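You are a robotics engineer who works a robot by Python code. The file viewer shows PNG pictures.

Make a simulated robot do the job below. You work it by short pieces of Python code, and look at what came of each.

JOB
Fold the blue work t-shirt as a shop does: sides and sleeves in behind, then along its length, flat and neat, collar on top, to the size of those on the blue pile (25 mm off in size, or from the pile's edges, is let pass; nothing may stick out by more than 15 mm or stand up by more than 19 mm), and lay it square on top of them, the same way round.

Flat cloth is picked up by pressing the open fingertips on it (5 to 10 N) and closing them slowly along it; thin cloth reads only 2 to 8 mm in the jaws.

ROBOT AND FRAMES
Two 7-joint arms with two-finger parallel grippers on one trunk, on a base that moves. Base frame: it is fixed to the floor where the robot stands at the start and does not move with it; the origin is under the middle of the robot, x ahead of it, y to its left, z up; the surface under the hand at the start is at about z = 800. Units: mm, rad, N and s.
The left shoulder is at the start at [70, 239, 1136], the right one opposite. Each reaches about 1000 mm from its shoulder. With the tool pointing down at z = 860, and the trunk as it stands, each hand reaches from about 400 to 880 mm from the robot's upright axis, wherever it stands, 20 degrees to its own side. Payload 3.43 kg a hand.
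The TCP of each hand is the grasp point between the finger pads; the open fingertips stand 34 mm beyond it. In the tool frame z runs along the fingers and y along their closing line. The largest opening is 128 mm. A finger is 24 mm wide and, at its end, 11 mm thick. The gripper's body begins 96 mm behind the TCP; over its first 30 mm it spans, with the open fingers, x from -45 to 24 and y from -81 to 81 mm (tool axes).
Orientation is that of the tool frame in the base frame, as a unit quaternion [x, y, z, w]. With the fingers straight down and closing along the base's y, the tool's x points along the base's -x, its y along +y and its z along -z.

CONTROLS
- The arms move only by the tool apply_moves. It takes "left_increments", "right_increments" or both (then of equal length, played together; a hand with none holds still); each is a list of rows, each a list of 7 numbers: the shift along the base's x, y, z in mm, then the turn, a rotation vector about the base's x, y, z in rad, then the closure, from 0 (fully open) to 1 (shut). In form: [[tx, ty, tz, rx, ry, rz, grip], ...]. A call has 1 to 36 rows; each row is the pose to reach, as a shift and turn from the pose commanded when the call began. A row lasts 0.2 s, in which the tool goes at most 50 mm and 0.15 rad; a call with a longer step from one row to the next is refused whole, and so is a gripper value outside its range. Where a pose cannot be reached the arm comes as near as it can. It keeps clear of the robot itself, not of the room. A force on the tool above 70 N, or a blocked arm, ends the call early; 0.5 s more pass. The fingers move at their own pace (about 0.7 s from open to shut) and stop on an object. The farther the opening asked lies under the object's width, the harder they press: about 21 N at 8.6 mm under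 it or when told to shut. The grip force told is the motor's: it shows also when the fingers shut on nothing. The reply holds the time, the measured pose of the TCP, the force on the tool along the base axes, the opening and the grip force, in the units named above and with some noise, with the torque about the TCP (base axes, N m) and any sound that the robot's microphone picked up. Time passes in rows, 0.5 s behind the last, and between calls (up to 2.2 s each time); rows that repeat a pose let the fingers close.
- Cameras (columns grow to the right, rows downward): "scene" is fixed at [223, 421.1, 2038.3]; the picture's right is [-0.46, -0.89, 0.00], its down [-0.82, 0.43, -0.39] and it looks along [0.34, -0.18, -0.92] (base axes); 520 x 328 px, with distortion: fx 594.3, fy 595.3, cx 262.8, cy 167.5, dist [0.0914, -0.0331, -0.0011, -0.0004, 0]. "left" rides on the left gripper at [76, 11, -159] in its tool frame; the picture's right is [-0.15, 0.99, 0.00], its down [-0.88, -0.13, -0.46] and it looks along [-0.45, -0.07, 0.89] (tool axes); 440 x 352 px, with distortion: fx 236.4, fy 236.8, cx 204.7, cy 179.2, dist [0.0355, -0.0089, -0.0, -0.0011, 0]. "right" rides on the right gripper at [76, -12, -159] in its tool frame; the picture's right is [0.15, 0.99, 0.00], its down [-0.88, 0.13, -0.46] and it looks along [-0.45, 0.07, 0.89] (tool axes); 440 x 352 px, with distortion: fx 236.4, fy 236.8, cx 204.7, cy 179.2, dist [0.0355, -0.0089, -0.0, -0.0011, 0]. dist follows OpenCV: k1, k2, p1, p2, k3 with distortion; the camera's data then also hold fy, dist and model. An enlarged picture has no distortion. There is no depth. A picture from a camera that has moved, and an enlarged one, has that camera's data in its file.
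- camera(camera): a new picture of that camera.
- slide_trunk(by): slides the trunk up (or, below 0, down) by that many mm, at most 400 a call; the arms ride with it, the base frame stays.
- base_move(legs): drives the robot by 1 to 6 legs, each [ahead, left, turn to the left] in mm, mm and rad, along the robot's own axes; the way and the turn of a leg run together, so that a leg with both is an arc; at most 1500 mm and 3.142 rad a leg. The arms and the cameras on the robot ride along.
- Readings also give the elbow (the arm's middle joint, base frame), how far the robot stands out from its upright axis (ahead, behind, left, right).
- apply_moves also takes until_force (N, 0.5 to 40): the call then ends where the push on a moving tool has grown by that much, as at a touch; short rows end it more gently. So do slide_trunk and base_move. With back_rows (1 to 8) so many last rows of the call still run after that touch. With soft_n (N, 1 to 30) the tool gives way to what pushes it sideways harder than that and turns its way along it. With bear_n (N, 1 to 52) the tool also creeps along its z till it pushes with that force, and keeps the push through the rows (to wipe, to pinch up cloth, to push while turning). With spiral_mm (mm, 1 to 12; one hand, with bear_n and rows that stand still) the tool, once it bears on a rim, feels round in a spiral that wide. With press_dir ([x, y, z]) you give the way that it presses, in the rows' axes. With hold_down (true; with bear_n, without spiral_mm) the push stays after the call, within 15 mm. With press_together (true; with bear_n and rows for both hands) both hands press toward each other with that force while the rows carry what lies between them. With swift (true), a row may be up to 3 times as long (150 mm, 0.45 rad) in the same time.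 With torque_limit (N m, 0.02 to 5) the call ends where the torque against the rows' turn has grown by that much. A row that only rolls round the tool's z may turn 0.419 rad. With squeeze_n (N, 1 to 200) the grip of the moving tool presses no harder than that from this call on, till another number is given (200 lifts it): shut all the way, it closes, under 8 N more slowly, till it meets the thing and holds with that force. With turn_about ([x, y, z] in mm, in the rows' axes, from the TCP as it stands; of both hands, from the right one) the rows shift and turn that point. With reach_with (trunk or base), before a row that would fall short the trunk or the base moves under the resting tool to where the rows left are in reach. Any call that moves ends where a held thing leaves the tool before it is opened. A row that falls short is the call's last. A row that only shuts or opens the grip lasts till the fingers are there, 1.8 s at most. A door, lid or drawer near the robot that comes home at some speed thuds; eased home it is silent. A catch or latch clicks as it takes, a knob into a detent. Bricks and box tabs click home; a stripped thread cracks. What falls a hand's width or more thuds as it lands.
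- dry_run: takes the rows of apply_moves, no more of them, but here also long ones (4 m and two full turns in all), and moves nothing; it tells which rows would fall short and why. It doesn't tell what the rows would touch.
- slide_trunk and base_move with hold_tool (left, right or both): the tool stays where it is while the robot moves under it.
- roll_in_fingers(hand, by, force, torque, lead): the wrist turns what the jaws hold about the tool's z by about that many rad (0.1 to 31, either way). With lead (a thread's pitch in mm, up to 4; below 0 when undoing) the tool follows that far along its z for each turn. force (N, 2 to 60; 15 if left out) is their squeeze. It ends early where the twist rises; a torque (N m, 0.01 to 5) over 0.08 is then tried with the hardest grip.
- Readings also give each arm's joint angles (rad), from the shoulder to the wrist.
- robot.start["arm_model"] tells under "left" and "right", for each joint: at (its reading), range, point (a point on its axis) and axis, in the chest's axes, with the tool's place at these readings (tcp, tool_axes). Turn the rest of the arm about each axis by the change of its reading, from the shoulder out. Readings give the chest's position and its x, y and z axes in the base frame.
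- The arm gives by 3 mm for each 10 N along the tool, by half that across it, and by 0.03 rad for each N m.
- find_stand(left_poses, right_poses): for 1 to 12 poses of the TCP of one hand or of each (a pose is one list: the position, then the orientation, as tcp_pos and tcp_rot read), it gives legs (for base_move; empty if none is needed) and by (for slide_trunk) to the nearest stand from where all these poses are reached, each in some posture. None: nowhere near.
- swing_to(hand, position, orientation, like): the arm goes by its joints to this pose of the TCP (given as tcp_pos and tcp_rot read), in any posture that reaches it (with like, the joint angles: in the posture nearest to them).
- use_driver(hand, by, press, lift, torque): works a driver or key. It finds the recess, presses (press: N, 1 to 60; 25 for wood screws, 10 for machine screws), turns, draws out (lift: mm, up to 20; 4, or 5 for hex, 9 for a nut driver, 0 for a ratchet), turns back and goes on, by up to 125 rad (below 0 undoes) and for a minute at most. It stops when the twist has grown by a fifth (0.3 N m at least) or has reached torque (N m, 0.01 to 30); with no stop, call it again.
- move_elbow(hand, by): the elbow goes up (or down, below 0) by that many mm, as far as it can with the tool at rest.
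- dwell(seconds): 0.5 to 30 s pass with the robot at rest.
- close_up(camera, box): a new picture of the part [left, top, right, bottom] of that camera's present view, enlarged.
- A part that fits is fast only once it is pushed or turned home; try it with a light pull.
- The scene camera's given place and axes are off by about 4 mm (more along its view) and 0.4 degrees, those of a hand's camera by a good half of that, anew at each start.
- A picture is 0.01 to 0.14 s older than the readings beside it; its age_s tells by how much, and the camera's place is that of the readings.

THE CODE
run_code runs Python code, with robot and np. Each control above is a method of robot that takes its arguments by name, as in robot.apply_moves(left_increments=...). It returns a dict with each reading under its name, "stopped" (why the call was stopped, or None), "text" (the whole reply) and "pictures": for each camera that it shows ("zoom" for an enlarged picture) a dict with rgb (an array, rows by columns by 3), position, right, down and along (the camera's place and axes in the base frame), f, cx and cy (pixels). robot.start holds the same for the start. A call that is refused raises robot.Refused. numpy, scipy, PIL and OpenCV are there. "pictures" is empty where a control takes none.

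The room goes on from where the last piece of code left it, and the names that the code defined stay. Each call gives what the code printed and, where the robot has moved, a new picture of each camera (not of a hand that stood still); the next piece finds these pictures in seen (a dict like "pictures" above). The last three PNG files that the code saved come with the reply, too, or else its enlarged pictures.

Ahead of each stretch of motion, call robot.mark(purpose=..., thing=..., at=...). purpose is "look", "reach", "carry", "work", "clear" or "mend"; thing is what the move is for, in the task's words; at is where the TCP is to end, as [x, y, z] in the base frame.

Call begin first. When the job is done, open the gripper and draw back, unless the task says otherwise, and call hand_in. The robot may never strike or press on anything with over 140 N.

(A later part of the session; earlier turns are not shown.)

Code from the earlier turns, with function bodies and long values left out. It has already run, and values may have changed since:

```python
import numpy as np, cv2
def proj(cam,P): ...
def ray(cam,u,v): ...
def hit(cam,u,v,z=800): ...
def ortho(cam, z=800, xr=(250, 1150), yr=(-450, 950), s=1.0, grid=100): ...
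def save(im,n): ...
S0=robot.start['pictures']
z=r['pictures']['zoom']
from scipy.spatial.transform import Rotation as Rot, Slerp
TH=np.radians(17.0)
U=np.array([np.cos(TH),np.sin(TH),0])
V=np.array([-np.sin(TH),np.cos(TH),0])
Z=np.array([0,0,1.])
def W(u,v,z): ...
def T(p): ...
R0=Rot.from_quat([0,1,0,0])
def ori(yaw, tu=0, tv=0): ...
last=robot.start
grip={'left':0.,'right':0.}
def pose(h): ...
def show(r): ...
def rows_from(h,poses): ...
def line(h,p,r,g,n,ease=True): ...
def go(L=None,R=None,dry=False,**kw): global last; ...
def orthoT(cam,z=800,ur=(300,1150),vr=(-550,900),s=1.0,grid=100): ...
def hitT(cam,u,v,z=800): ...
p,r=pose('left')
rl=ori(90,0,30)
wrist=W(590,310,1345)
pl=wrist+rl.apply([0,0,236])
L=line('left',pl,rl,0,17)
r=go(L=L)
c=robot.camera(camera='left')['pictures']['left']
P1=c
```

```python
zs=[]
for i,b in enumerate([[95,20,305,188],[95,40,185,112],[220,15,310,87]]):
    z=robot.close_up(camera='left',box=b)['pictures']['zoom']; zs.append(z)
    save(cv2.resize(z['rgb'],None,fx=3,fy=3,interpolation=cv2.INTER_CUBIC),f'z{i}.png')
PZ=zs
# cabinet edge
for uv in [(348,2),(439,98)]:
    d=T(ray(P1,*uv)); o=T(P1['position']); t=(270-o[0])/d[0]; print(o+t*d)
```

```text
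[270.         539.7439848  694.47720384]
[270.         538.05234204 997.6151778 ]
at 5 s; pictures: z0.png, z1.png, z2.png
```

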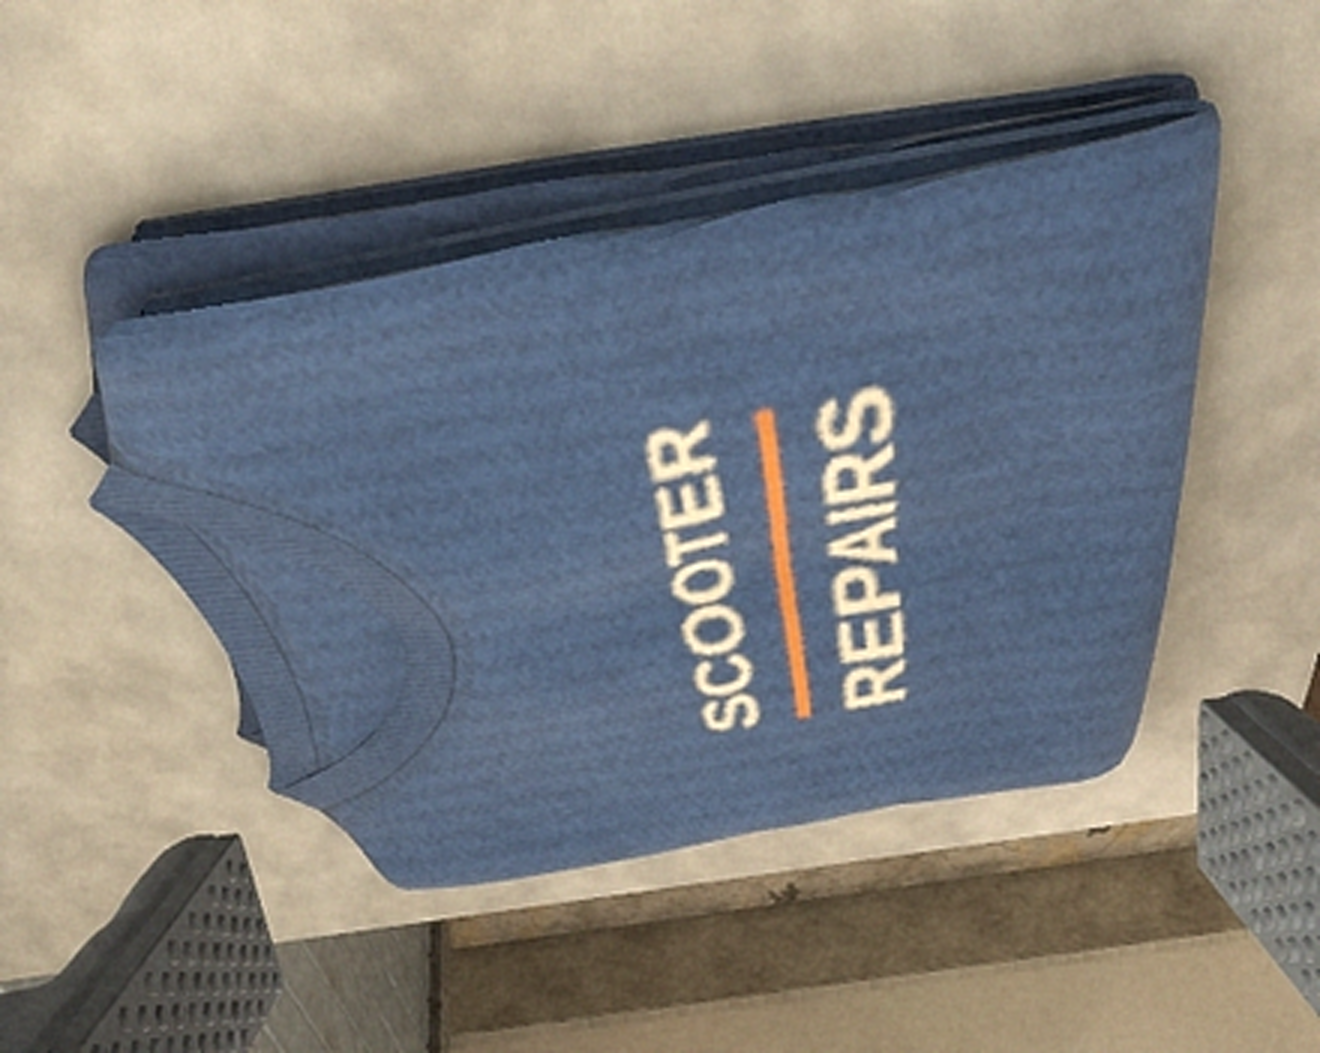

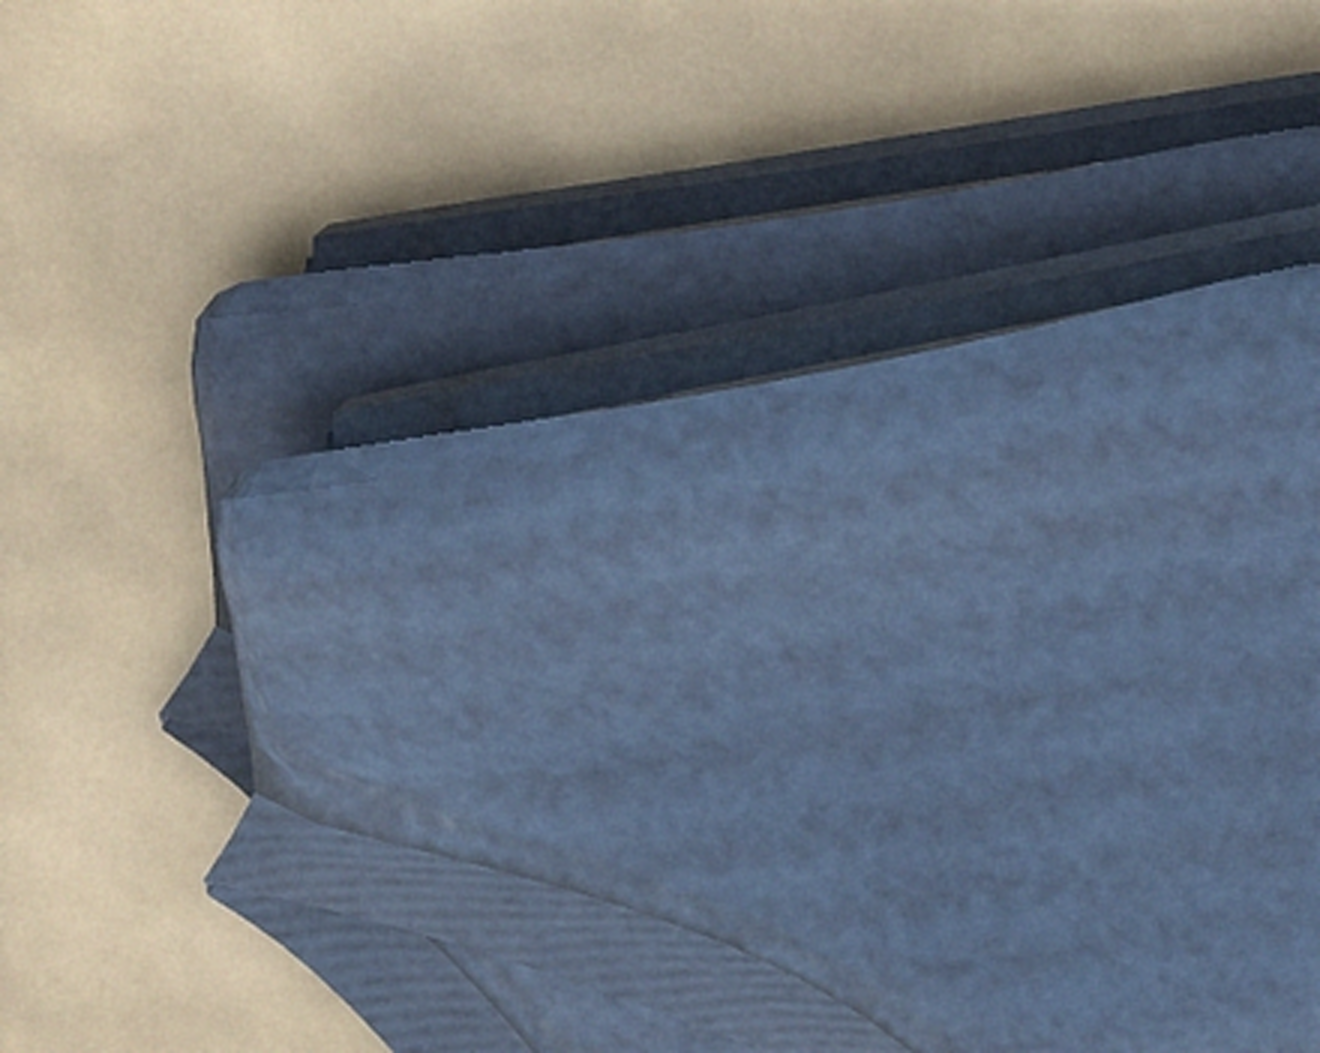

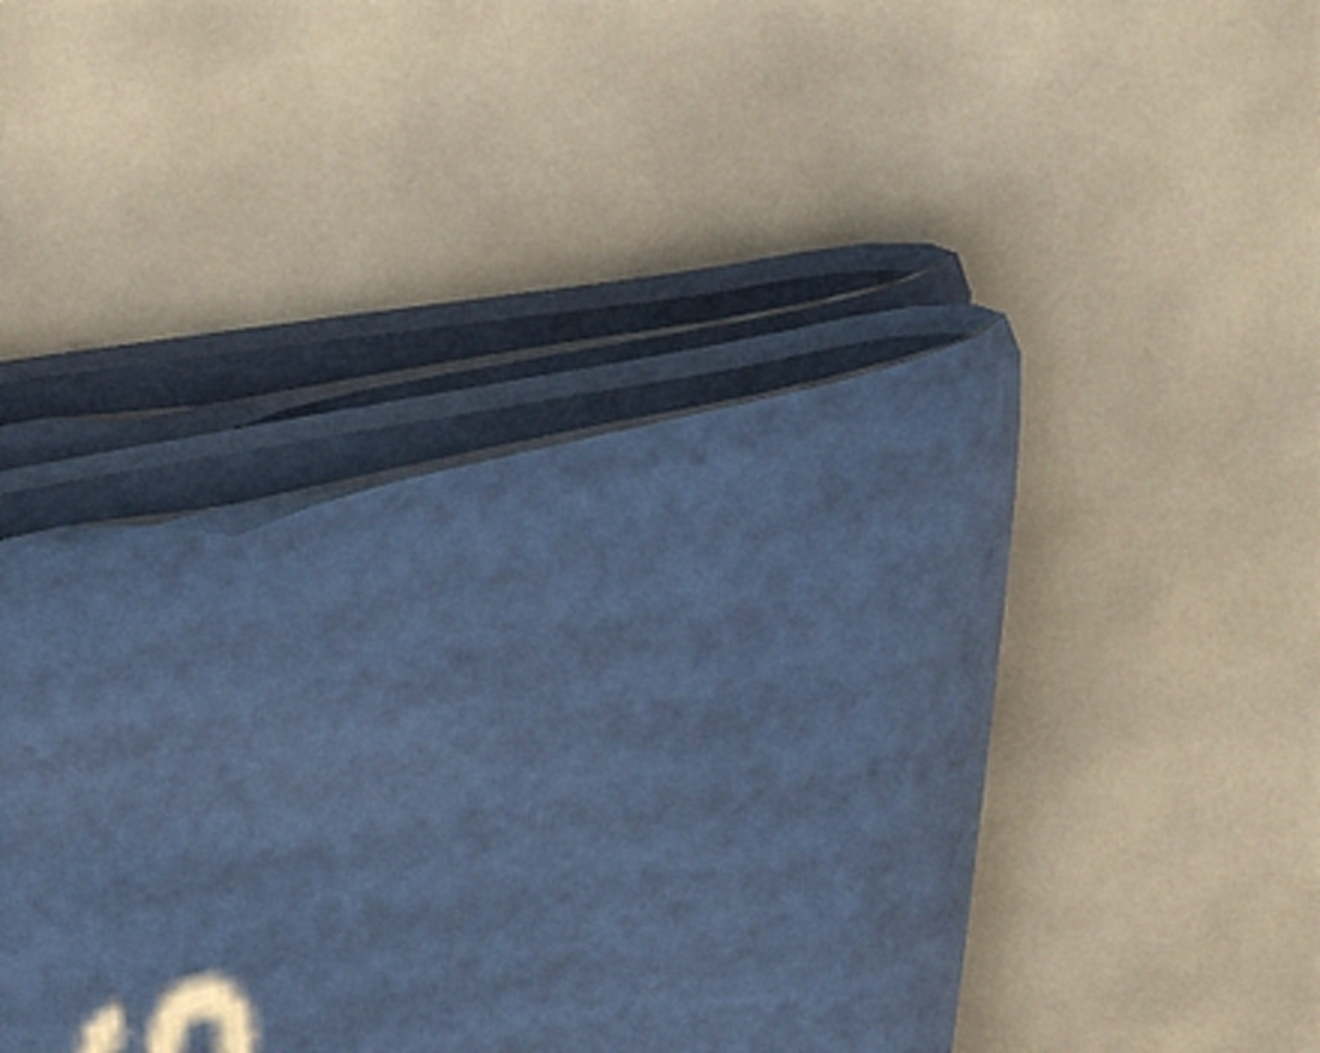

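```python
def tri(obs):
    A=np.zeros((3,3));b=np.zeros(3)
    for cam,u,v in obs:
        d=ray(cam,u,v); M=np.eye(3)-np.outer(d,d); A+=M; b+=M@cam['position']
    p=np.linalg.solve(A,b)
    return T(p).round(1),[round(float(np.linalg.norm(np.cross(p-c['position'],ray(c,u,v)))),1) for c,u,v in obs]
def px(x,k=3): return (x+0.5)/k-0.5
print('neck tip top',tri([(S0['left'],px(1200),px(347)),(PZ[1],px(207),px(885))]))
print('neck tip low',tri([(S0['left'],px(1153),px(354)),(PZ[1],px(160),px(717))]))
for z in (800,820,830):
    print(z,[hitT(PZ[0],px(a),px(b),z)[:2].round(0).tolist() for a,b in [(105,325),(1218,108),(1130,768),(395,888),(90,500),(270,790),(765,410),(804,717),(1185,480)]])
sc=robot.camera(camera='scene')['pictures']['scene']
save(orthoT(sc,z=802,ur=(300,1150),vr=(-550,500),s=1.3),'a.png')
save(orthoT(PZ[0],z=828,ur=(350,850),vr=(450,900),s=2,grid=50),'b.png')
```

```text
neck tip top (array([795.7, 598.9, 802.9]), [3.5, 3.5])
neck tip low (array([800.6, 586.8, 778.3]), [3.4, 3.4])
800 [[759.0, 536.0], [418.0, 529.0], [409.0, 823.0], [756.0, 833.0], [793.0, 597.0], [787.0, 753.0], [558.0, 605.0], [554.0, 758.0], [407.0, 663.0]]
820 [[751.0, 525.0], [425.0, 518.0], [416.0, 799.0], [748.0, 808.0], [783.0, 583.0], [778.0, 732.0], [559.0, 590.0], [555.0, 736.0], [415.0, 646.0]]
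830 [[747.0, 519.0], [428.0, 512.0], [420.0, 786.0], [744.0, 795.0], [779.0, 575.0], [773.0, 721.0], [559.0, 583.0], [556.0, 725.0], [419.0, 637.0]]
at 5 s; pictures: a.png, b.png
```

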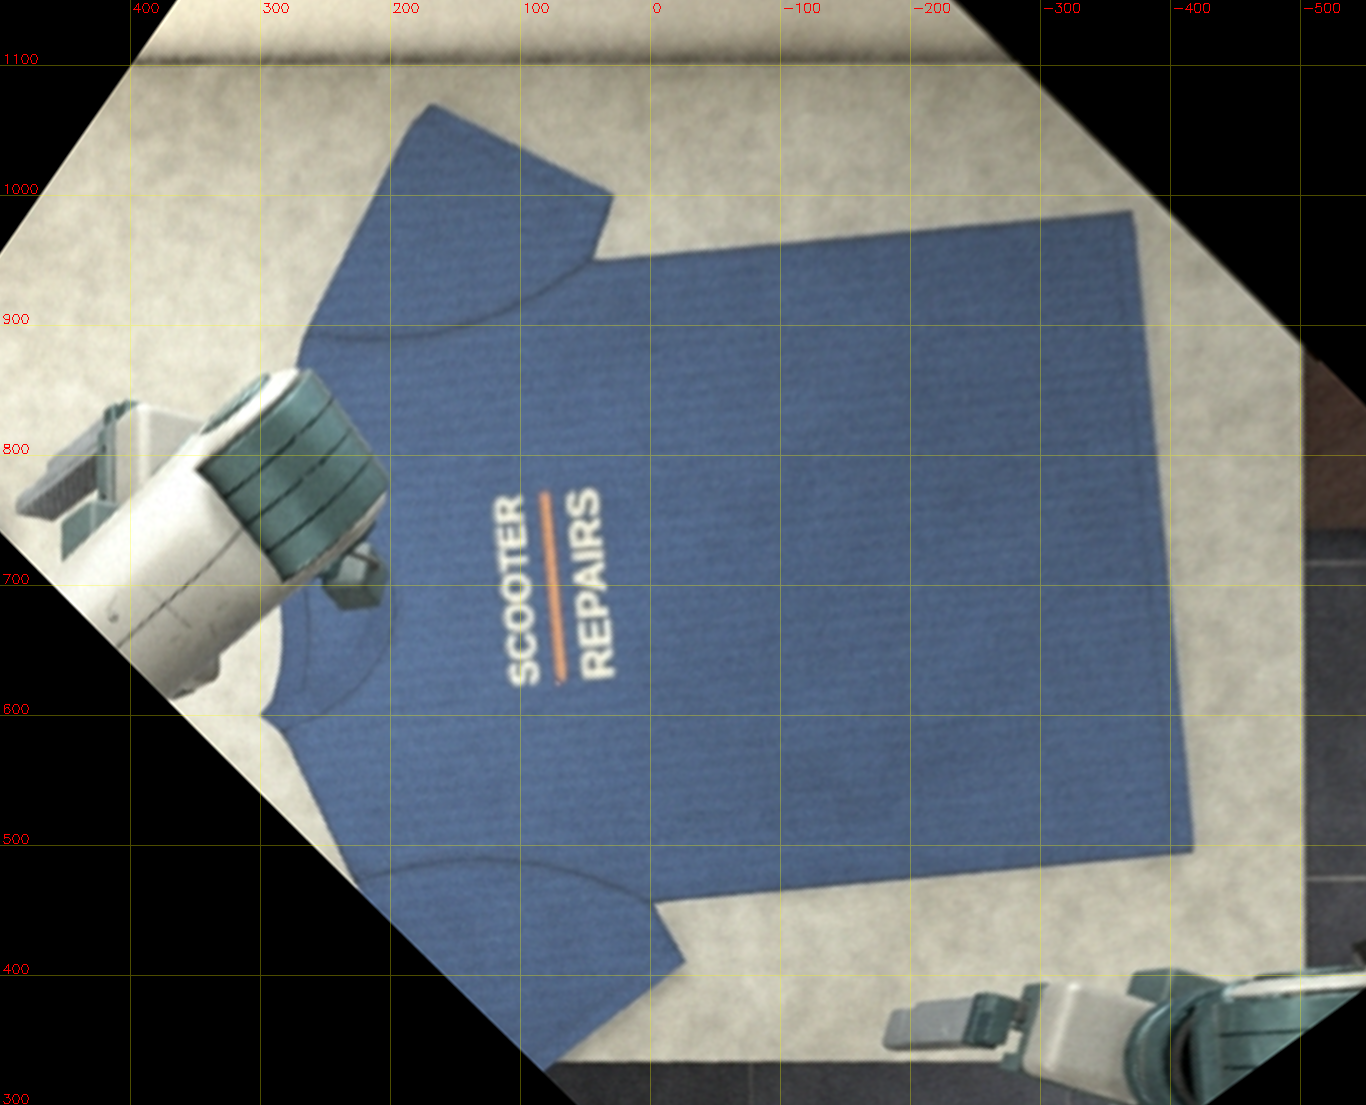

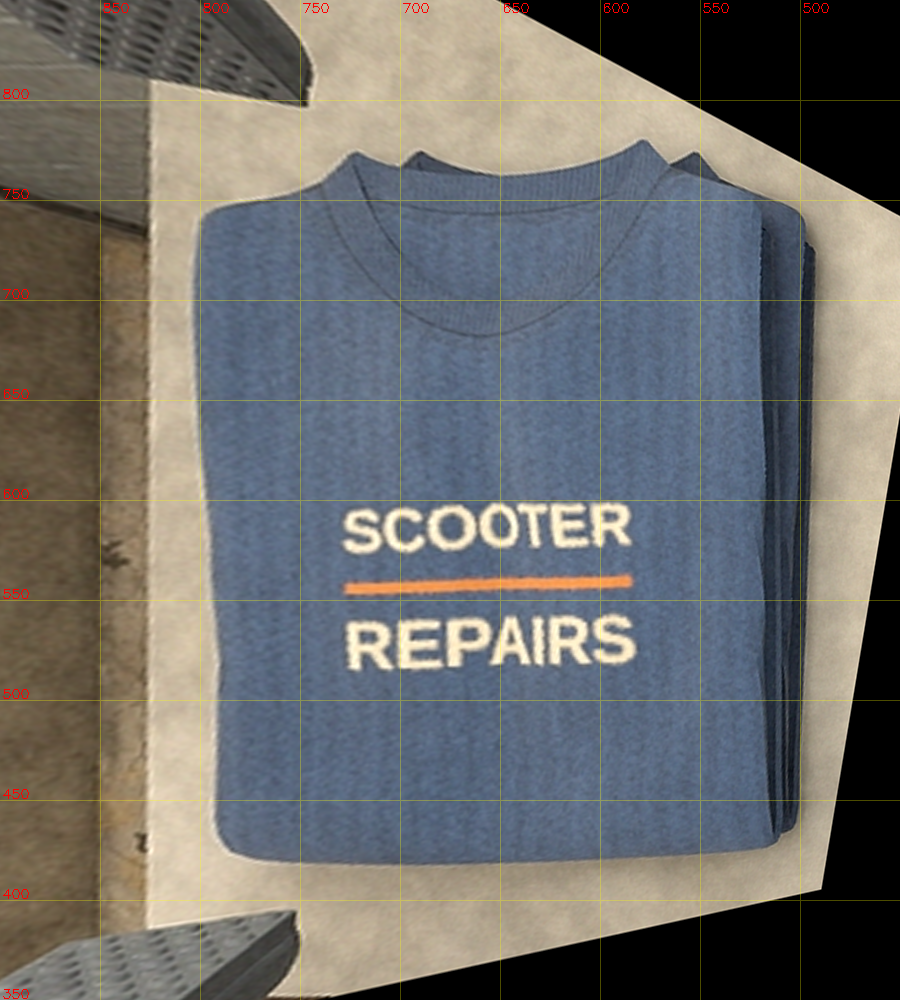

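```python
z=robot.close_up(camera='left',box=[290,0,440,120])['pictures']['zoom']; ZA=z
save(cv2.resize(z['rgb'],None,fx=2,fy=2,interpolation=cv2.INTER_CUBIC),'z0.png')
z=robot.close_up(camera='left',box=[290,110,440,230])['pictures']['zoom']; ZB=z
save(cv2.resize(z['rgb'],None,fx=2,fy=2,interpolation=cv2.INTER_CUBIC),'z1.png')
z=robot.close_up(camera='right',box=[340,0,440,80])['pictures']['zoom']; ZC=z
save(cv2.resize((255*(z['rgb']/255.)**0.6).astype(np.uint8),None,fx=2,fy=2,interpolation=cv2.INTER_CUBIC),'z2.png')
```

```text
at 5 s; pictures: z0.png, z1.png, z2.png
```

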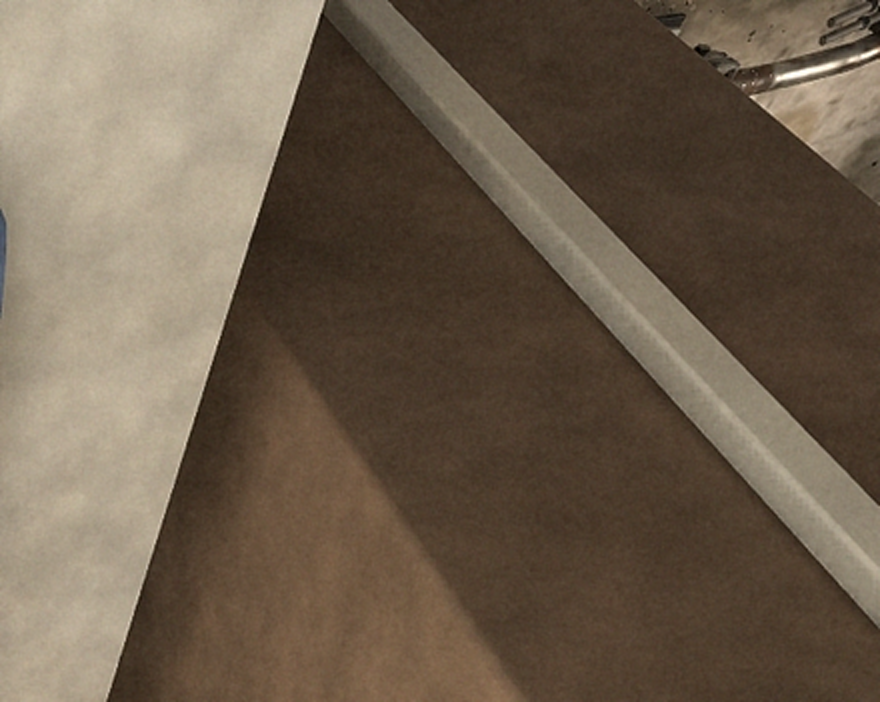

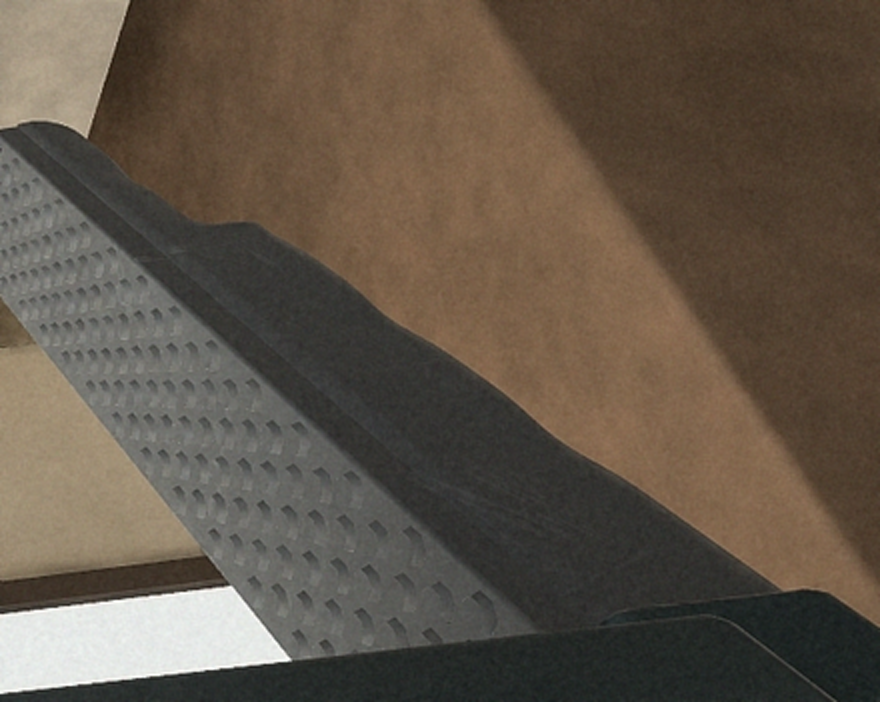

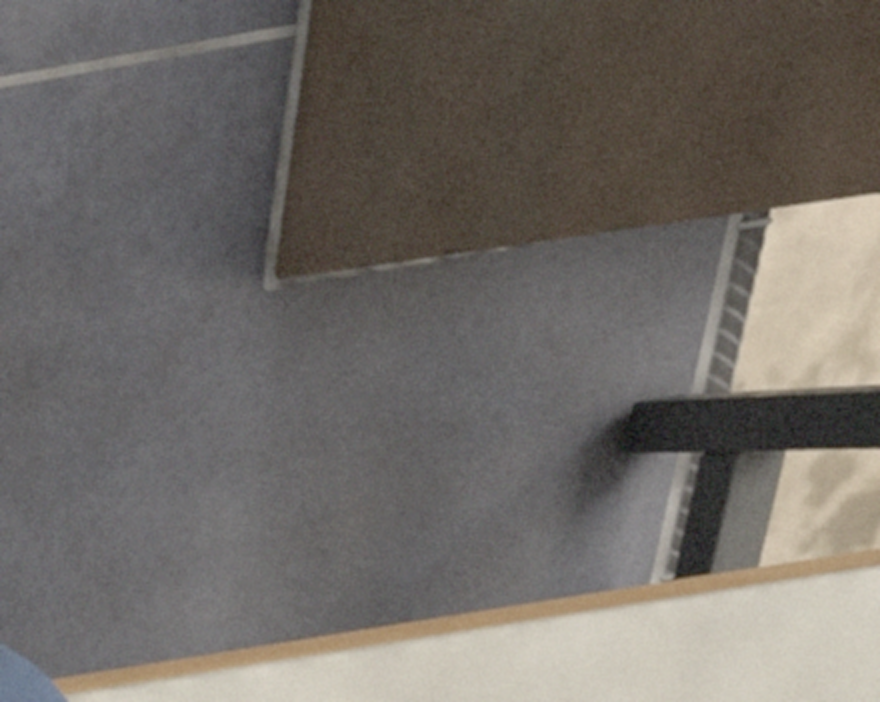

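```python
print('floor corner',hitT(ZC,px(268,2),px(289,2),0),hitT(ZC,px(278,2),px(277,2),0),hitT(ZC,px(298,2),px(2,2),0))
o=T(ZA['position'])
for cam,a,b in [(ZA,300,365),(ZA,525,700),(ZB,490,5),(ZB,878,590),(ZA,878,628),(ZA,878,505),(ZA,878,205)]:
    d=T(ray(cam,px(a,2),px(b,2))); t=(650-o[1])/d[1]; print((o+t*d).round())
# floor projection of the vertical corner as seen by right camera
o2=T(ZC['position'])
for a,b in [(500,244),(878,192)]:
    d=T(ray(ZC,px(a,2),px(b,2))); t=(650-o2[1])/d[1]; print('r',(o2+t*d).round())
AM=robot.start['arm_model']
def fk(h,q):
    m=AM[h]; Rm=np.eye(3); t=np.zeros(3); pts=[]
    for i in range(7):
        p=np.array(m['point'][i]); ax=np.array(m['axis'][i]); ax=ax/np.linalg.norm(ax)
        pts.append(Rm@p+t)
        Ri=Rot.from_rotvec(ax*(q[i]-m['at'][i])).as_matrix()
        t=t+Rm@(p-Ri@p); Rm=Rm@Ri
    tcp=Rm@np.array(m['tcp'])+t; ax=Rm@np.array(m['tool_axes']).T
    return np.array(pts),tcp,ax
pts,tcp,ax=fk('left',last['left_joint angles'])
C=np.array(last['chest axes']).T; cp=np.array(last['chest position'])
print(C@tcp+cp,last['left_tcp_pos'],C@pts[3]+cp,last['left_elbow'])
print(fk('left',[0,0,0,0,0,0,0])[0].round())
print(fk('left',[0,0,0,0,0,0,0])[1].round(),fk('left',[0,0,0,0,0,0,0])[2].round(2))
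```

```text
floor corner [277.10718631 632.49595801   0.        ] [272.37133114 636.75381437   0.        ] [154.11464568 627.96623554   0.        ]
[261. 650. 731.]
[262. 650. 923.]
[260. 650. 895.]
[ 262.  650. 1116.]
[147. 650. 915.]
[114. 650. 859.]
[ 16. 650. 689.]
r [273. 650. 142.]
r [274. 650. 341.]
[ 433.62038848  578.82767897 1144.86186184] [437.7, 580.9, 1142.1] [ 168.49413131  618.43527862 1312.69641975] [169.0, 618.0, 1313.0]
[[  66.  162.    1.]
 [  66.  238.    1.]
 [  67.  238. -128.]
 [ 100.  238. -427.]
 [  68.  238. -535.]
 [  69.  239. -764.]
 [  69.  239. -819.]]
[   70.   239. -1000.] [[-1. -0.  0.]
 [-0.  1.  0.]
 [-0.  0. -1.]]
at 5 s; pictures: none, as the robot has not moved
```

```python
from scipy.optimize import least_squares
def base_frame(bu,bv,hd,cz):
    # chest pose in table frame
    c,s=np.cos(np.radians(hd)),np.sin(np.radians(hd))
    return np.array([bu,bv,cz]),np.array([[c,-s,0],[s,c,0],[0,0,1.]])
RT=Rot.from_rotvec(-Z*TH)
def oriT(yaw,tu=0,tv=0): return (RT*ori(yaw,tu,tv)).as_matrix()
def cabdist(P):
    du=P[...,0]-274; dv=635-P[...,1]
    return np.where((du>0)|(dv>0),np.hypot(np.maximum(du,0),np.maximum(dv,0)),np.maximum(du,dv))
def links(h,q,B):
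    pts,tcp,ax=fk(h,q); P=np.vstack([pts,tcp])@B[1].T+B[0]
    S=np.vstack([np.linspace(P[i],P[i+1],8) for i in range(1,7)])
    return P,S,B[1]@ax
def ik(h,p,Rm,B,q0,wq=0.3,wc=0,cmin=130):
    rg=np.array(AM[h]['range']); q0=np.clip(q0,rg[:,0]+0.06,rg[:,1]-0.06)
    def f(q):
        P,S,ax=links(h,q,B)
        e=[P[-1]-p,200*Rot.from_matrix(ax@Rm.T).as_rotvec(),wq*(q-q0)]
        if wc: e.append([wc*max(0,cmin-cabdist(S).min())])
        return np.concatenate(e)
    s=least_squares(f,q0,bounds=(rg[:,0]+0.05,rg[:,1]-0.05),max_nfev=60)
    P,S,ax=links(h,s.x,B)
    return s.x,np.linalg.norm(s.fun[:6]),cabdist(S).min(),P,S
qL0=np.array(robot.start['left_joint angles']);qR0=np.array(robot.start['right_joint angles'])
import time; t0=time.time()
for tv in (0,25):
  for (bu,bv,hd,cz) in [(130,50,0,1136),(130,120,0,1136),(130,120,15,1136),(130,200,0,1136),(130,120,0,1300),(130,200,10,1300),(130,250,10,1400)]:
    B=base_frame(bu,bv,hd,cz)
    l=ik('left',np.array([440,775,865.]),oriT(90,0,tv),B,np.array([2.0,1.2,-1.8,1.7,-1.2,1.5,-0.9]),wc=0.02)
    r=ik('right',np.array([440,540,865.]),oriT(90,0,tv),B,np.array([1.5,-0.1,-1.3,1.2,-1.3,1.5,-2.0]))
    dd=np.linalg.norm(l[4][:,None]-r[4][None],axis=-1).min()
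    print(tv,(bu,bv,hd,cz),'L err %.1f cab %.0f'%(l[1],l[2]),l[3][3].round(),l[0].round(2),'R err %.1f'%r[1],r[0].round(2),'arms %.0f'%dd)
print(time.time()-t0)
```

```text
0 (130, 50, 0, 1136) L err 0.1 cab -78 [136. 685. 984.] [ 2.64  2.02 -2.25  1.75 -1.92  1.96 -1.76] R err 154.5 [ 1.31 -0.35 -1.57  1.56 -1.87  1.1  -2.8 ] arms 310
0 (130, 120, 0, 1136) L err 0.1 cab -121 [124. 752. 982.] [ 2.58  2.04 -2.26  1.97 -1.85  1.96 -1.54] R err 108.5 [ 1.37 -0.35 -1.57  1.6  -1.8   1.25 -2.76] arms 297
0 (130, 120, 15, 1136) L err 0.0 cab -158 [ 113.  793. 1183.] [ 2.29  1.38 -2.52  1.87 -1.51  1.32 -1.42] R err 34.5 [ 1.46 -0.35 -1.57  1.44 -1.69  1.47 -2.66] arms 256
0 (130, 200, 0, 1136) L err 0.3 cab 14 [ 330.  734. 1418.] [-0.37  2.43 -0.74  2.19 -0.83  0.28 -1.72] R err 58.3 [ 1.41 -0.35 -1.57  1.66 -1.74  1.42 -2.71] arms 271
0 (130, 120, 0, 1300) L err 0.4 cab 49 [ 373.  727. 1429.] [-0.82  2.14 -0.55  1.83 -0.76  0.16 -1.91] R err 97.9 [ 0.86 -0.35 -1.57  1.46 -2.29  1.36 -2.95] arms 299
0 (130, 200, 10, 1300) L err 0.0 cab -111 [ 169.  874. 1277.] [ 1.46  1.42 -2.05  1.98 -1.84  1.05 -1.11] R err 4.6 [ 0.98 -0.35 -1.57  1.41 -2.15  1.66 -2.81] arms 238
0 (130, 250, 10, 1400) L err 0.1 cab -60 [ 282.  904. 1370.] [ 1.54  1.14 -2.52  1.91 -2.03  0.69 -0.74] R err 0.0 [ 1.12 -0.32 -1.99  1.4  -1.96  1.25 -2.67] arms 235
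25 (130, 50, 0, 1136) L err 0.1 cab -56 [123. 673. 961.] [ 2.63  2.08 -2.34  2.04 -2.36  1.96 -1.66] R err 95.0 [ 1.2  -0.35 -1.57  1.59 -2.1   0.97 -2.77] arms 277
25 (130, 120, 0, 1136) L err 0.1 cab -122 [122. 757. 998.] [ 2.5   2.   -2.38  2.23 -2.24  1.96 -1.37] R err 47.5 [ 1.28 -0.35 -1.57  1.65 -2.03  1.12 -2.7 ] arms 243
25 (130, 120, 15, 1136) L err 0.2 cab -128 [ 146.  792. 1197.] [ 2.21  1.3  -2.52  2.12 -1.98  1.44 -0.99] R err 0.0 [ 1.47 -0.27 -1.65  1.66 -1.93  1.18 -2.46] arms 213
25 (130, 200, 0, 1136) L err 0.0 cab -9 [ 301.  785. 1367.] [-0.32  2.23 -0.48  2.41 -2.06  0.93 -0.45] R err 0.0 [ 1.46 -0.35 -1.66  1.76 -1.92  1.17 -2.55] arms 213
25 (130, 120, 0, 1300) L err 0.0 cab -66 [ 210.  787. 1301.] [ 0.41  1.63 -1.17  2.06 -2.33  1.16 -0.79] R err 33.7 [ 0.81 -0.35 -1.58  1.46 -2.4   1.18 -2.95] arms 235
25 (130, 200, 10, 1300) L err 0.1 cab -56 [ 267.  860. 1303.] [ 1.72  1.18 -2.52  2.15 -2.3   1.25 -0.5 ] R err 0.0 [ 1.15 -0.17 -1.82  1.71 -2.25  1.11 -2.51] arms 213
25 (130, 250, 10, 1400) L err 0.1 cab -21 [ 358.  869. 1343.] [ 1.45  0.93 -2.52  2.03 -2.42  1.16 -0.21] R err 0.0 [ 1.06 -0.08 -1.98  1.68 -2.41  0.95 -2.47] arms 213
2.465517044067383
at 5 s; pictures: none, as the robot has not moved
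```

```python
LU,LF=429.5,338.5
def elbow_opts(h,B,Wc):
    sg=1 if h=='left' else -1
    S=B[0]+B[1]@np.array([66,sg*239.5,0.5]); d=Wc-S; D=np.linalg.norm(d)
    if D>755 or D<290: return None
    n=d/D; d1=(LU**2-LF**2+D*D)/(2*D); rad=np.sqrt(LU**2-d1**2)
    e1=np.array([0,0,1.])-n[2]*n; e1/=np.linalg.norm(e1); e2=np.cross(n,e1)
    ph=np.radians(np.arange(0,360,10))
    E=S+d1*n+rad*(np.cos(ph)[:,None]*e1+np.sin(ph)[:,None]*e2)
    ua=((E-S)/LU)@B[1]; fa=((Wc-E)/LF)@B[1]; ua[:,1]*=sg; fa[:,1]*=sg
    q2=np.arcsin(np.clip(ua[:,1],-1,1)); q1=np.arctan2(ua[:,0],-ua[:,2])
    fl=fa-(fa*ua).sum(1)[:,None]*ua; fl/=np.linalg.norm(fl,axis=1)[:,None]
    f0=np.stack([np.cos(q1),0*q1,np.sin(q1)],1); f1=np.stack([-np.sin(q1)*np.sin(q2),np.cos(q2),np.cos(q1)*np.sin(q2)],1)
    q3=np.arctan2((fl*f1).sum(1),(fl*f0).sum(1))
    ok=(q2>-0.3)&(q2<1.45)&(q1>-1.0)&(q1<2.9)&(np.abs(q3)<2.48)&(E[:,2]>900)
    t=np.linspace(0,1,8)[None,:,None]
    P=np.concatenate([S+(E[:,None]-S)*t,E[:,None]+(Wc-E[:,None])*t],1)
    return ok,P,E,np.stack([q1,q2,q3],1),(Wc-E)/LF
def evalpose(B,pl,zl,pr,zr):
    res=[]
    for h,p,z in(('left',pl,zl),('right',pr,zr)):
        Wc=np.array(p)-236*z
        o=elbow_opts(h,B,Wc)
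        if o is None: return -999,None
        ok,P,E,q,fa=o
        ok=ok&(fa@z>np.cos(1.9))
        if not ok.any(): return -999,None
        G=np.linspace(Wc,np.array(p)-100*z,4)
        P=np.concatenate([P,np.repeat(G[None],len(P),0)],1)
        res.append((P[ok],E[ok],q[ok]))
    cl=cabdist(res[0][0]).min(1)
    dd=np.linalg.norm(res[0][0][:,None,:,None]-res[1][0][None,:,None,:],axis=-1).min((2,3))
    sc=np.minimum(cl[:,None]-65,dd-130)
    i,j=np.unravel_index(sc.argmax(),sc.shape)
    return sc[i,j],(res[0][1][i].round(),res[0][2][i].round(2),res[1][1][j].round(),res[1][2][j].round(2),int((sc.max(1)>15).sum()))
def zdir(tu,tv): return oriT(0,tu,tv)[:,2]
opts={
'P1':[((440,775,865),zdir(0,0),(440,540,865),zdir(0,0)),((740,775,1200),zdir(30,0),(740,540,1200),zdir(30,0))],
'P1t':[((440,775,865),zdir(0,25),(440,540,865),zdir(0,25)),((740,775,1200),zdir(30,25),(740,540,1200),zdir(30,25))],
'P2':[((725,775,865),zdir(0,0),(725,540,865),zdir(0,0)),((450,775,1180),zdir(-30,0),(450,540,1180),zdir(-30,0))],
'P2t':[((725,775,865),zdir(0,25),(725,540,865),zdir(0,25)),((450,775,1180),zdir(-30,25),(450,540,1180),zdir(-30,25))],
'P3':[((440,530,865),zdir(0,20),(725,530,865),zdir(0,20)),((440,780,1120),zdir(0,40),(725,780,1120),zdir(0,40))],
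'P6':[((440,785,865),zdir(0,0),(725,785,865),zdir(0,0))]}
t0=time.time()
for name,ps in opts.items():
  for bu in (130,200):
    best=[]
    for bv in range(0,301,50):
      for hd in (-20,-10,0,10,20,35,50):
        for cz in (1050,1150,1300,1450):
            B=base_frame(bu,bv,hd,cz); rs=[evalpose(B,*p) for p in ps]
            best.append((round(min(r[0] for r in rs)),bv,hd,cz,rs[0][1]))
    best.sort(key=lambda x:-x[0])
    print(name,bu); [print('   ',b) for b in best[:3]]
print(time.time()-t0)
```

```text
P1 130
    (52, 200, 20, 1450, (array([ 511.,  578., 1367.]), array([ 1.37, -0.03,  2.46]), array([ 512.,  216., 1168.]), array([ 0.81, -0.29, -1.64]), 3))
    (47, 150, 35, 1450, (array([ 431.,  552., 1355.]), array([ 1.34, -0.19,  2.37]), array([ 575.,  305., 1304.]), array([ 1.21, -0.26, -2.23]), 2))
    (41, 100, 35, 1450, (array([ 407.,  542., 1344.]), array([ 1.32, -0.09,  2.37]), array([ 535.,  241., 1228.]), array([ 1.  , -0.29, -1.8 ]), 2))
P1 200
    (56, 150, 35, 1450, (array([ 495.,  569., 1364.]), array([ 1.36, -0.15,  2.41]), array([ 620.,  293., 1247.]), array([ 1.06, -0.27, -2.01]), 3))
    (50, 200, 35, 1450, (array([ 512.,  578., 1367.]), array([ 1.37, -0.26,  2.41]), array([ 640.,  361., 1308.]), array([ 1.22, -0.28, -2.29]), 1))
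    (38, 100, 50, 1450, (array([ 402.,  537., 1339.]), array([ 1.3 , -0.27,  2.31]), array([ 628.,  347., 1306.]), array([ 1.22, -0.16, -2.2 ]), 1))
P1t 130
    (65, 150, 20, 1450, (array([ 518.,  486., 1349.]), array([ 1.33, -0.13,  2.47]), array([ 575.,  190., 1263.]), array([ 1.1 , -0.3 , -2.19]), 4))
    (59, 200, 20, 1450, (array([ 525.,  486., 1347.]), array([ 1.32, -0.25,  2.46]), array([ 598.,  230., 1292.]), array([ 1.18, -0.25, -2.33]), 2))
    (54, 200, 10, 1450, (array([ 560.,  464., 1314.]), array([ 1.25, -0.13,  2.4 ]), array([ 544.,  142., 1201.]), array([ 0.93, -0.26, -1.98]), 3))
P1t 200
    (62, 100, 35, 1450, (array([ 507.,  481., 1348.]), array([ 1.32, -0.24,  2.41]), array([ 632.,  261., 1292.]), array([ 1.18, -0.29, -2.31]), 2))
    (61, 150, 20, 1450, (array([ 580.,  479., 1316.]), array([ 1.25, -0.14,  2.38]), array([ 610.,  174., 1201.]), array([ 0.92, -0.29, -2.02]), 4))
    (58, 50, 35, 1450, (array([ 488.,  472., 1345.]), array([ 1.32, -0.14,  2.41]), array([ 610.,  193., 1235.]), array([ 1.02, -0.29, -2.03]), 4))
P2 130
    (23, 300, 10, 1150, (array([ 567.,  526., 1266.]), array([ 1.85, -0.22,  2.29]), array([ 606.,  266., 1260.]), array([ 1.84, -0.29, -2.34]), 2))
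    (17, 300, 10, 1050, (array([ 532.,  542., 1253.]), array([ 2.07, -0.17,  2.42]), array([ 591.,  252., 1218.]), array([ 1.99, -0.26, -2.26]), 2))
    (17, 300, 10, 1300, (array([ 582.,  527., 1282.]), array([ 1.53, -0.22,  2.16]), array([ 623.,  259., 1260.]), array([ 1.47, -0.27, -2.18]), 6))
P2 200
    (42, 250, 20, 1450, (array([ 587.,  574., 1336.]), array([ 1.3 , -0.16,  2.34]), array([ 673.,  297., 1330.]), array([ 1.27, -0.29, -2.46]), 14))
    (27, 200, 20, 1300, (array([ 465.,  580., 1007.]), array([0.82, 0.06, 0.29]), array([ 693.,  246., 1265.]), array([ 1.49, -0.27, -2.18]), 7))
    (25, 250, 10, 1150, (array([ 620.,  532., 1312.]), array([ 1.96, -0.08,  2.41]), array([ 691.,  214., 1187.]), array([ 1.66, -0.28, -1.89]), 1))
P2t 130
    (48, 250, 0, 1150, (array([ 597.,  455., 1302.]), array([ 1.93, -0.08,  2.42]), array([ 606.,  136., 1168.]), array([ 1.61, -0.3 , -1.92]), 2))
    (30, 250, 0, 1050, (array([ 565.,  443., 1266.]), array([ 2.1 , -0.11,  2.37]), array([ 602.,  129., 1127.]), array([ 1.76, -0.28, -1.82]), 2))
    (30, 300, 0, 1150, (array([ 589.,  465., 1307.]), array([ 1.95, -0.17,  2.46]), array([ 591.,  187., 1260.]), array([ 1.84, -0.3 , -2.34]), 2))
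P2t 200
    (55, 200, 10, 1450, (array([ 417.,  535., 1077.]), array([0.5 , 0.12, 0.22]), array([ 634.,  157., 1240.]), array([ 1.03, -0.29, -1.9 ]), 16))
    (53, 250, 0, 1300, (array([449., 563., 919.]), array([0.45, 0.17, 0.35]), array([ 667.,  131., 1203.]), array([ 1.33, -0.28, -1.94]), 6))
    (47, 200, 10, 1300, (array([426., 585., 948.]), array([0.57, 0.24, 0.07]), array([ 694.,  158., 1262.]), array([ 1.48, -0.26, -2.21]), 9))
P3 130
    (56, 100, 50, 1450, (array([ 135.,  308., 1047.]), array([ 0.23, -0.26, -0.4 ]), array([ 704.,  219., 1334.]), array([ 1.28,  0.29, -2.31]), 7))
    (49, 150, 50, 1450, (array([ 123.,  339., 1043.]), array([ 0.18, -0.26, -0.51]), array([ 729.,  230., 1345.]), array([ 1.3 ,  0.4 , -2.32]), 6))
    (45, 200, 35, 1450, (array([ 122.,  344., 1037.]), array([ 0.02, -0.28, -0.31]), array([ 694.,  224., 1338.]), array([ 1.3 ,  0.15, -2.37]), 5))
P3 200
    (85, 150, 35, 1450, (array([ 147.,  289., 1033.]), array([-0.07, -0.22, -0.16]), array([ 735.,  225., 1340.]), array([ 1.31,  0.01, -2.41]), 6))
    (79, 200, 35, 1450, (array([ 126.,  335., 1033.]), array([-0.12, -0.2 , -0.32]), array([ 760.,  238., 1349.]), array([ 1.33,  0.12, -2.41]), 5))
    (72, 250, 20, 1450, (array([ 117.,  354., 1051.]), array([-0.26, -0.27, -0.17]), array([ 718.,  228., 1343.]), array([ 1.32, -0.1 , -2.44]), 4))
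P6 130
    (-174, 300, 50, 1150, (array([ 194.,  838., 1327.]), array([ 2.  ,  0.13, -2.42]), array([ 659.,  486., 1245.]), array([ 1.79,  0.11, -2.45]), 0))
    (-181, 250, 50, 1150, (array([ 180.,  801., 1318.]), array([ 1.98,  0.18, -2.45]), array([ 624.,  478., 1202.]), array([ 1.69, -0.02, -2.44]), 0))
    (-187, 250, 50, 1050, (array([ 152.,  780., 1279.]), array([ 2.14,  0.2 , -2.41]), array([ 619.,  469., 1158.]), array([ 1.82, -0.01, -2.41]), 0))
P6 200
    (-27, 300, 50, 1450, (array([ 228.,  525., 1056.]), array([ 0.31, -0.27,  0.06]), array([ 667.,  521., 1304.]), array([ 1.22, -0.06, -2.36]), 0))
    (-142, 300, 35, 1300, (array([ 258.,  938., 1342.]), array([ 1.69,  0.62, -2.45]), array([ 647.,  476., 1214.]), array([ 1.36, -0.3 , -2.02]), 0))
    (-159, 300, 50, 1300, (array([ 229.,  897., 1341.]), array([ 1.67,  0.29, -2.38]), array([ 710.,  518., 1309.]), array([ 1.59,  0.03, -2.48]), 0))
3.0583269596099854
at 5 s; pictures: none, as the robot has not moved
```

```python
HC=np.array([740.5,-394.5]); A_=np.array([0.9955,0.095]); B_=np.array([-0.095,0.9955])
def sh(a,b): return HC+a*A_+b*B_
gl=sh(-144,645); gr=sh(-144,25); print(gl,gr)
BU,BV=50,-75
bx,by,bh=last['robot x, y, heading']
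g55=1-55/128
pl=np.array([bx+gl[0]-BU,by+gl[1]-BV,940.]); pr=np.array([bx+gr[0]-BU,by+gr[1]-BV,940.])
L=line('left',pl,ori(95.4-17),g55,14); R=line('right',pr,ori(-84.6-17),g55,14)
go(L,R,dry=True)
print(max(np.linalg.norm((R[i+1][1]*R[i][1].inv()).as_rotvec()) for i in range(13)))
```

```text
[535.873  233.9175] [ 594.773  -383.2925]
every row is in reach
0.1312970795441399
at 5 s; pictures: scene
```

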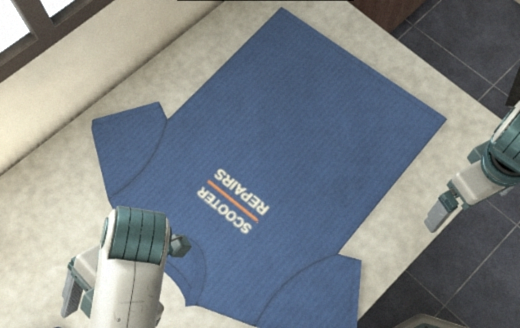

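```python
def drive(bu,bv,hd,**kw):
    global last
    bx,by,bh=last['robot x, y, heading']
    # heading from chest axes (finer)
    ca=np.array(last['chest axes']); bh=np.arctan2(ca[0][1],ca[0][0])
    tg=W(bu,bv,0)[:2]; dth=TH+np.radians(hd)-bh
    d=tg-np.array([bx,by]); a=bh+dth/2; k=np.sinc(dth/2/np.pi)
    leg=[float((d[0]*np.cos(a)+d[1]*np.sin(a))/k),float((-d[0]*np.sin(a)+d[1]*np.cos(a))/k),float(dth)]
    print('leg',np.round(leg,3))
    r=robot.base_move(legs=[leg],**kw); last=r; show(r)
    b=r['robot x, y, heading']; print('base uv',T([b[0],b[1],0]).round(1),'hd',np.degrees(b[2]-TH).round(1),'out',r['stands out'])
    return r
robot.mark(purpose='reach',thing='blue work t-shirt, near side fold line',at=W(*gl,836).tolist())
r=go(L,R)
print(r['left_elbow'],r['stands out'])
if r['left_elbow'][1]<600 and not r['stopped']:
    r=drive(BU,BV,0)
```

```text
left uvz [560.9 153.7 940. ] F [0.6 0.5 0.4] open 55.2 gf 0.0 elbow [ 458.  470. 1251.] q [ 2.1   0.99 -2.13  2.16 -1.39  1.33 -0.4 ]
right uvz [ 435.6 -453.7  940.6] F [ 0.1  0.2 -0.1] open 55.2 gf 0.0 elbow [ 157. -647. 1164.] q [ 1.67  0.97 -1.59  1.98 -1.5   1.61 -0.66]
t 8.9 stopped None base [4.6, 2.2, -0.0] chest z 1136.3
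[301.0, 583.0, 1251.0] [620.0, 300.0, 660.0, 650.0]
leg [ 55.863 -68.535   0.297]
left uvz [536.4 234.8 939.7] F [-0.8 -0.1  0.3] open 55.2 gf 0.1 elbow [ 347.  508. 1251.] q [ 2.1   0.99 -2.13  2.16 -1.39  1.34 -0.4 ]
right uvz [ 593.2 -383.2  940.3] F [-0.2  0.3  0.1] open 55.2 gf 0.0 elbow [ 382. -649. 1164.] q [ 1.67  0.97 -1.59  1.98 -1.5   1.61 -0.66]
t 10.7 stopped None base [62.1, -57.1, 0.297] chest z 1136.3
base uv [ 42.7 -72.8   0. ] hd 0.0 out [620.0, 300.0, 660.0, 650.0]
at 11 s; pictures: scene, right, left
```

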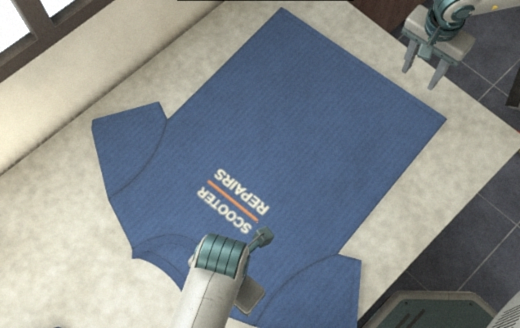

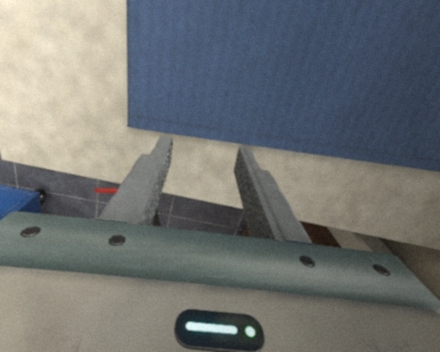

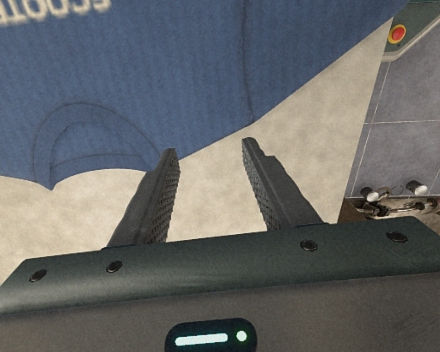

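```python
def mark_pts(im,pts,ur,vr,s,col=(255,0,0)):
    for p in pts:
        cv2.drawMarker(im,(int(round((vr[1]-p[1])*s)),int(round((ur[1]-p[0])*s))),col,cv2.MARKER_CROSS,14,1)
    return im
cl=seen['left'];cr=seen['right']
ur,vr=(380,860),(50,400)
save(mark_pts(orthoT(cl,801,ur,vr,2,50),[gl],ur,vr,2),'a.png')
ur,vr=(400,860),(-520,-200)
save(mark_pts(orthoT(cr,801,ur,vr,2,50),[gr],ur,vr,2),'b.png')
print('neck tip',tri([(cl,51,190),(S0['left'],px(757),px(474))]))
print('hem corner',tri([(cr,127.5,127),(seen['scene'],446,118.5)]), hitT(cr,127.5,127,801))
save(orthoT(seen['scene'],802,(100,1150),(-650,500),1.1),'c.png')
```

```text
neck tip (array([766.3, 323.4, 791.2]), [0.1, 0.1])
hem corner (array([ 496.9, -410.9,  805.8]), [3.6, 3.6]) [ 497.96232371 -409.30595913  801.        ]
at 11 s; pictures: a.png, b.png, c.png
```

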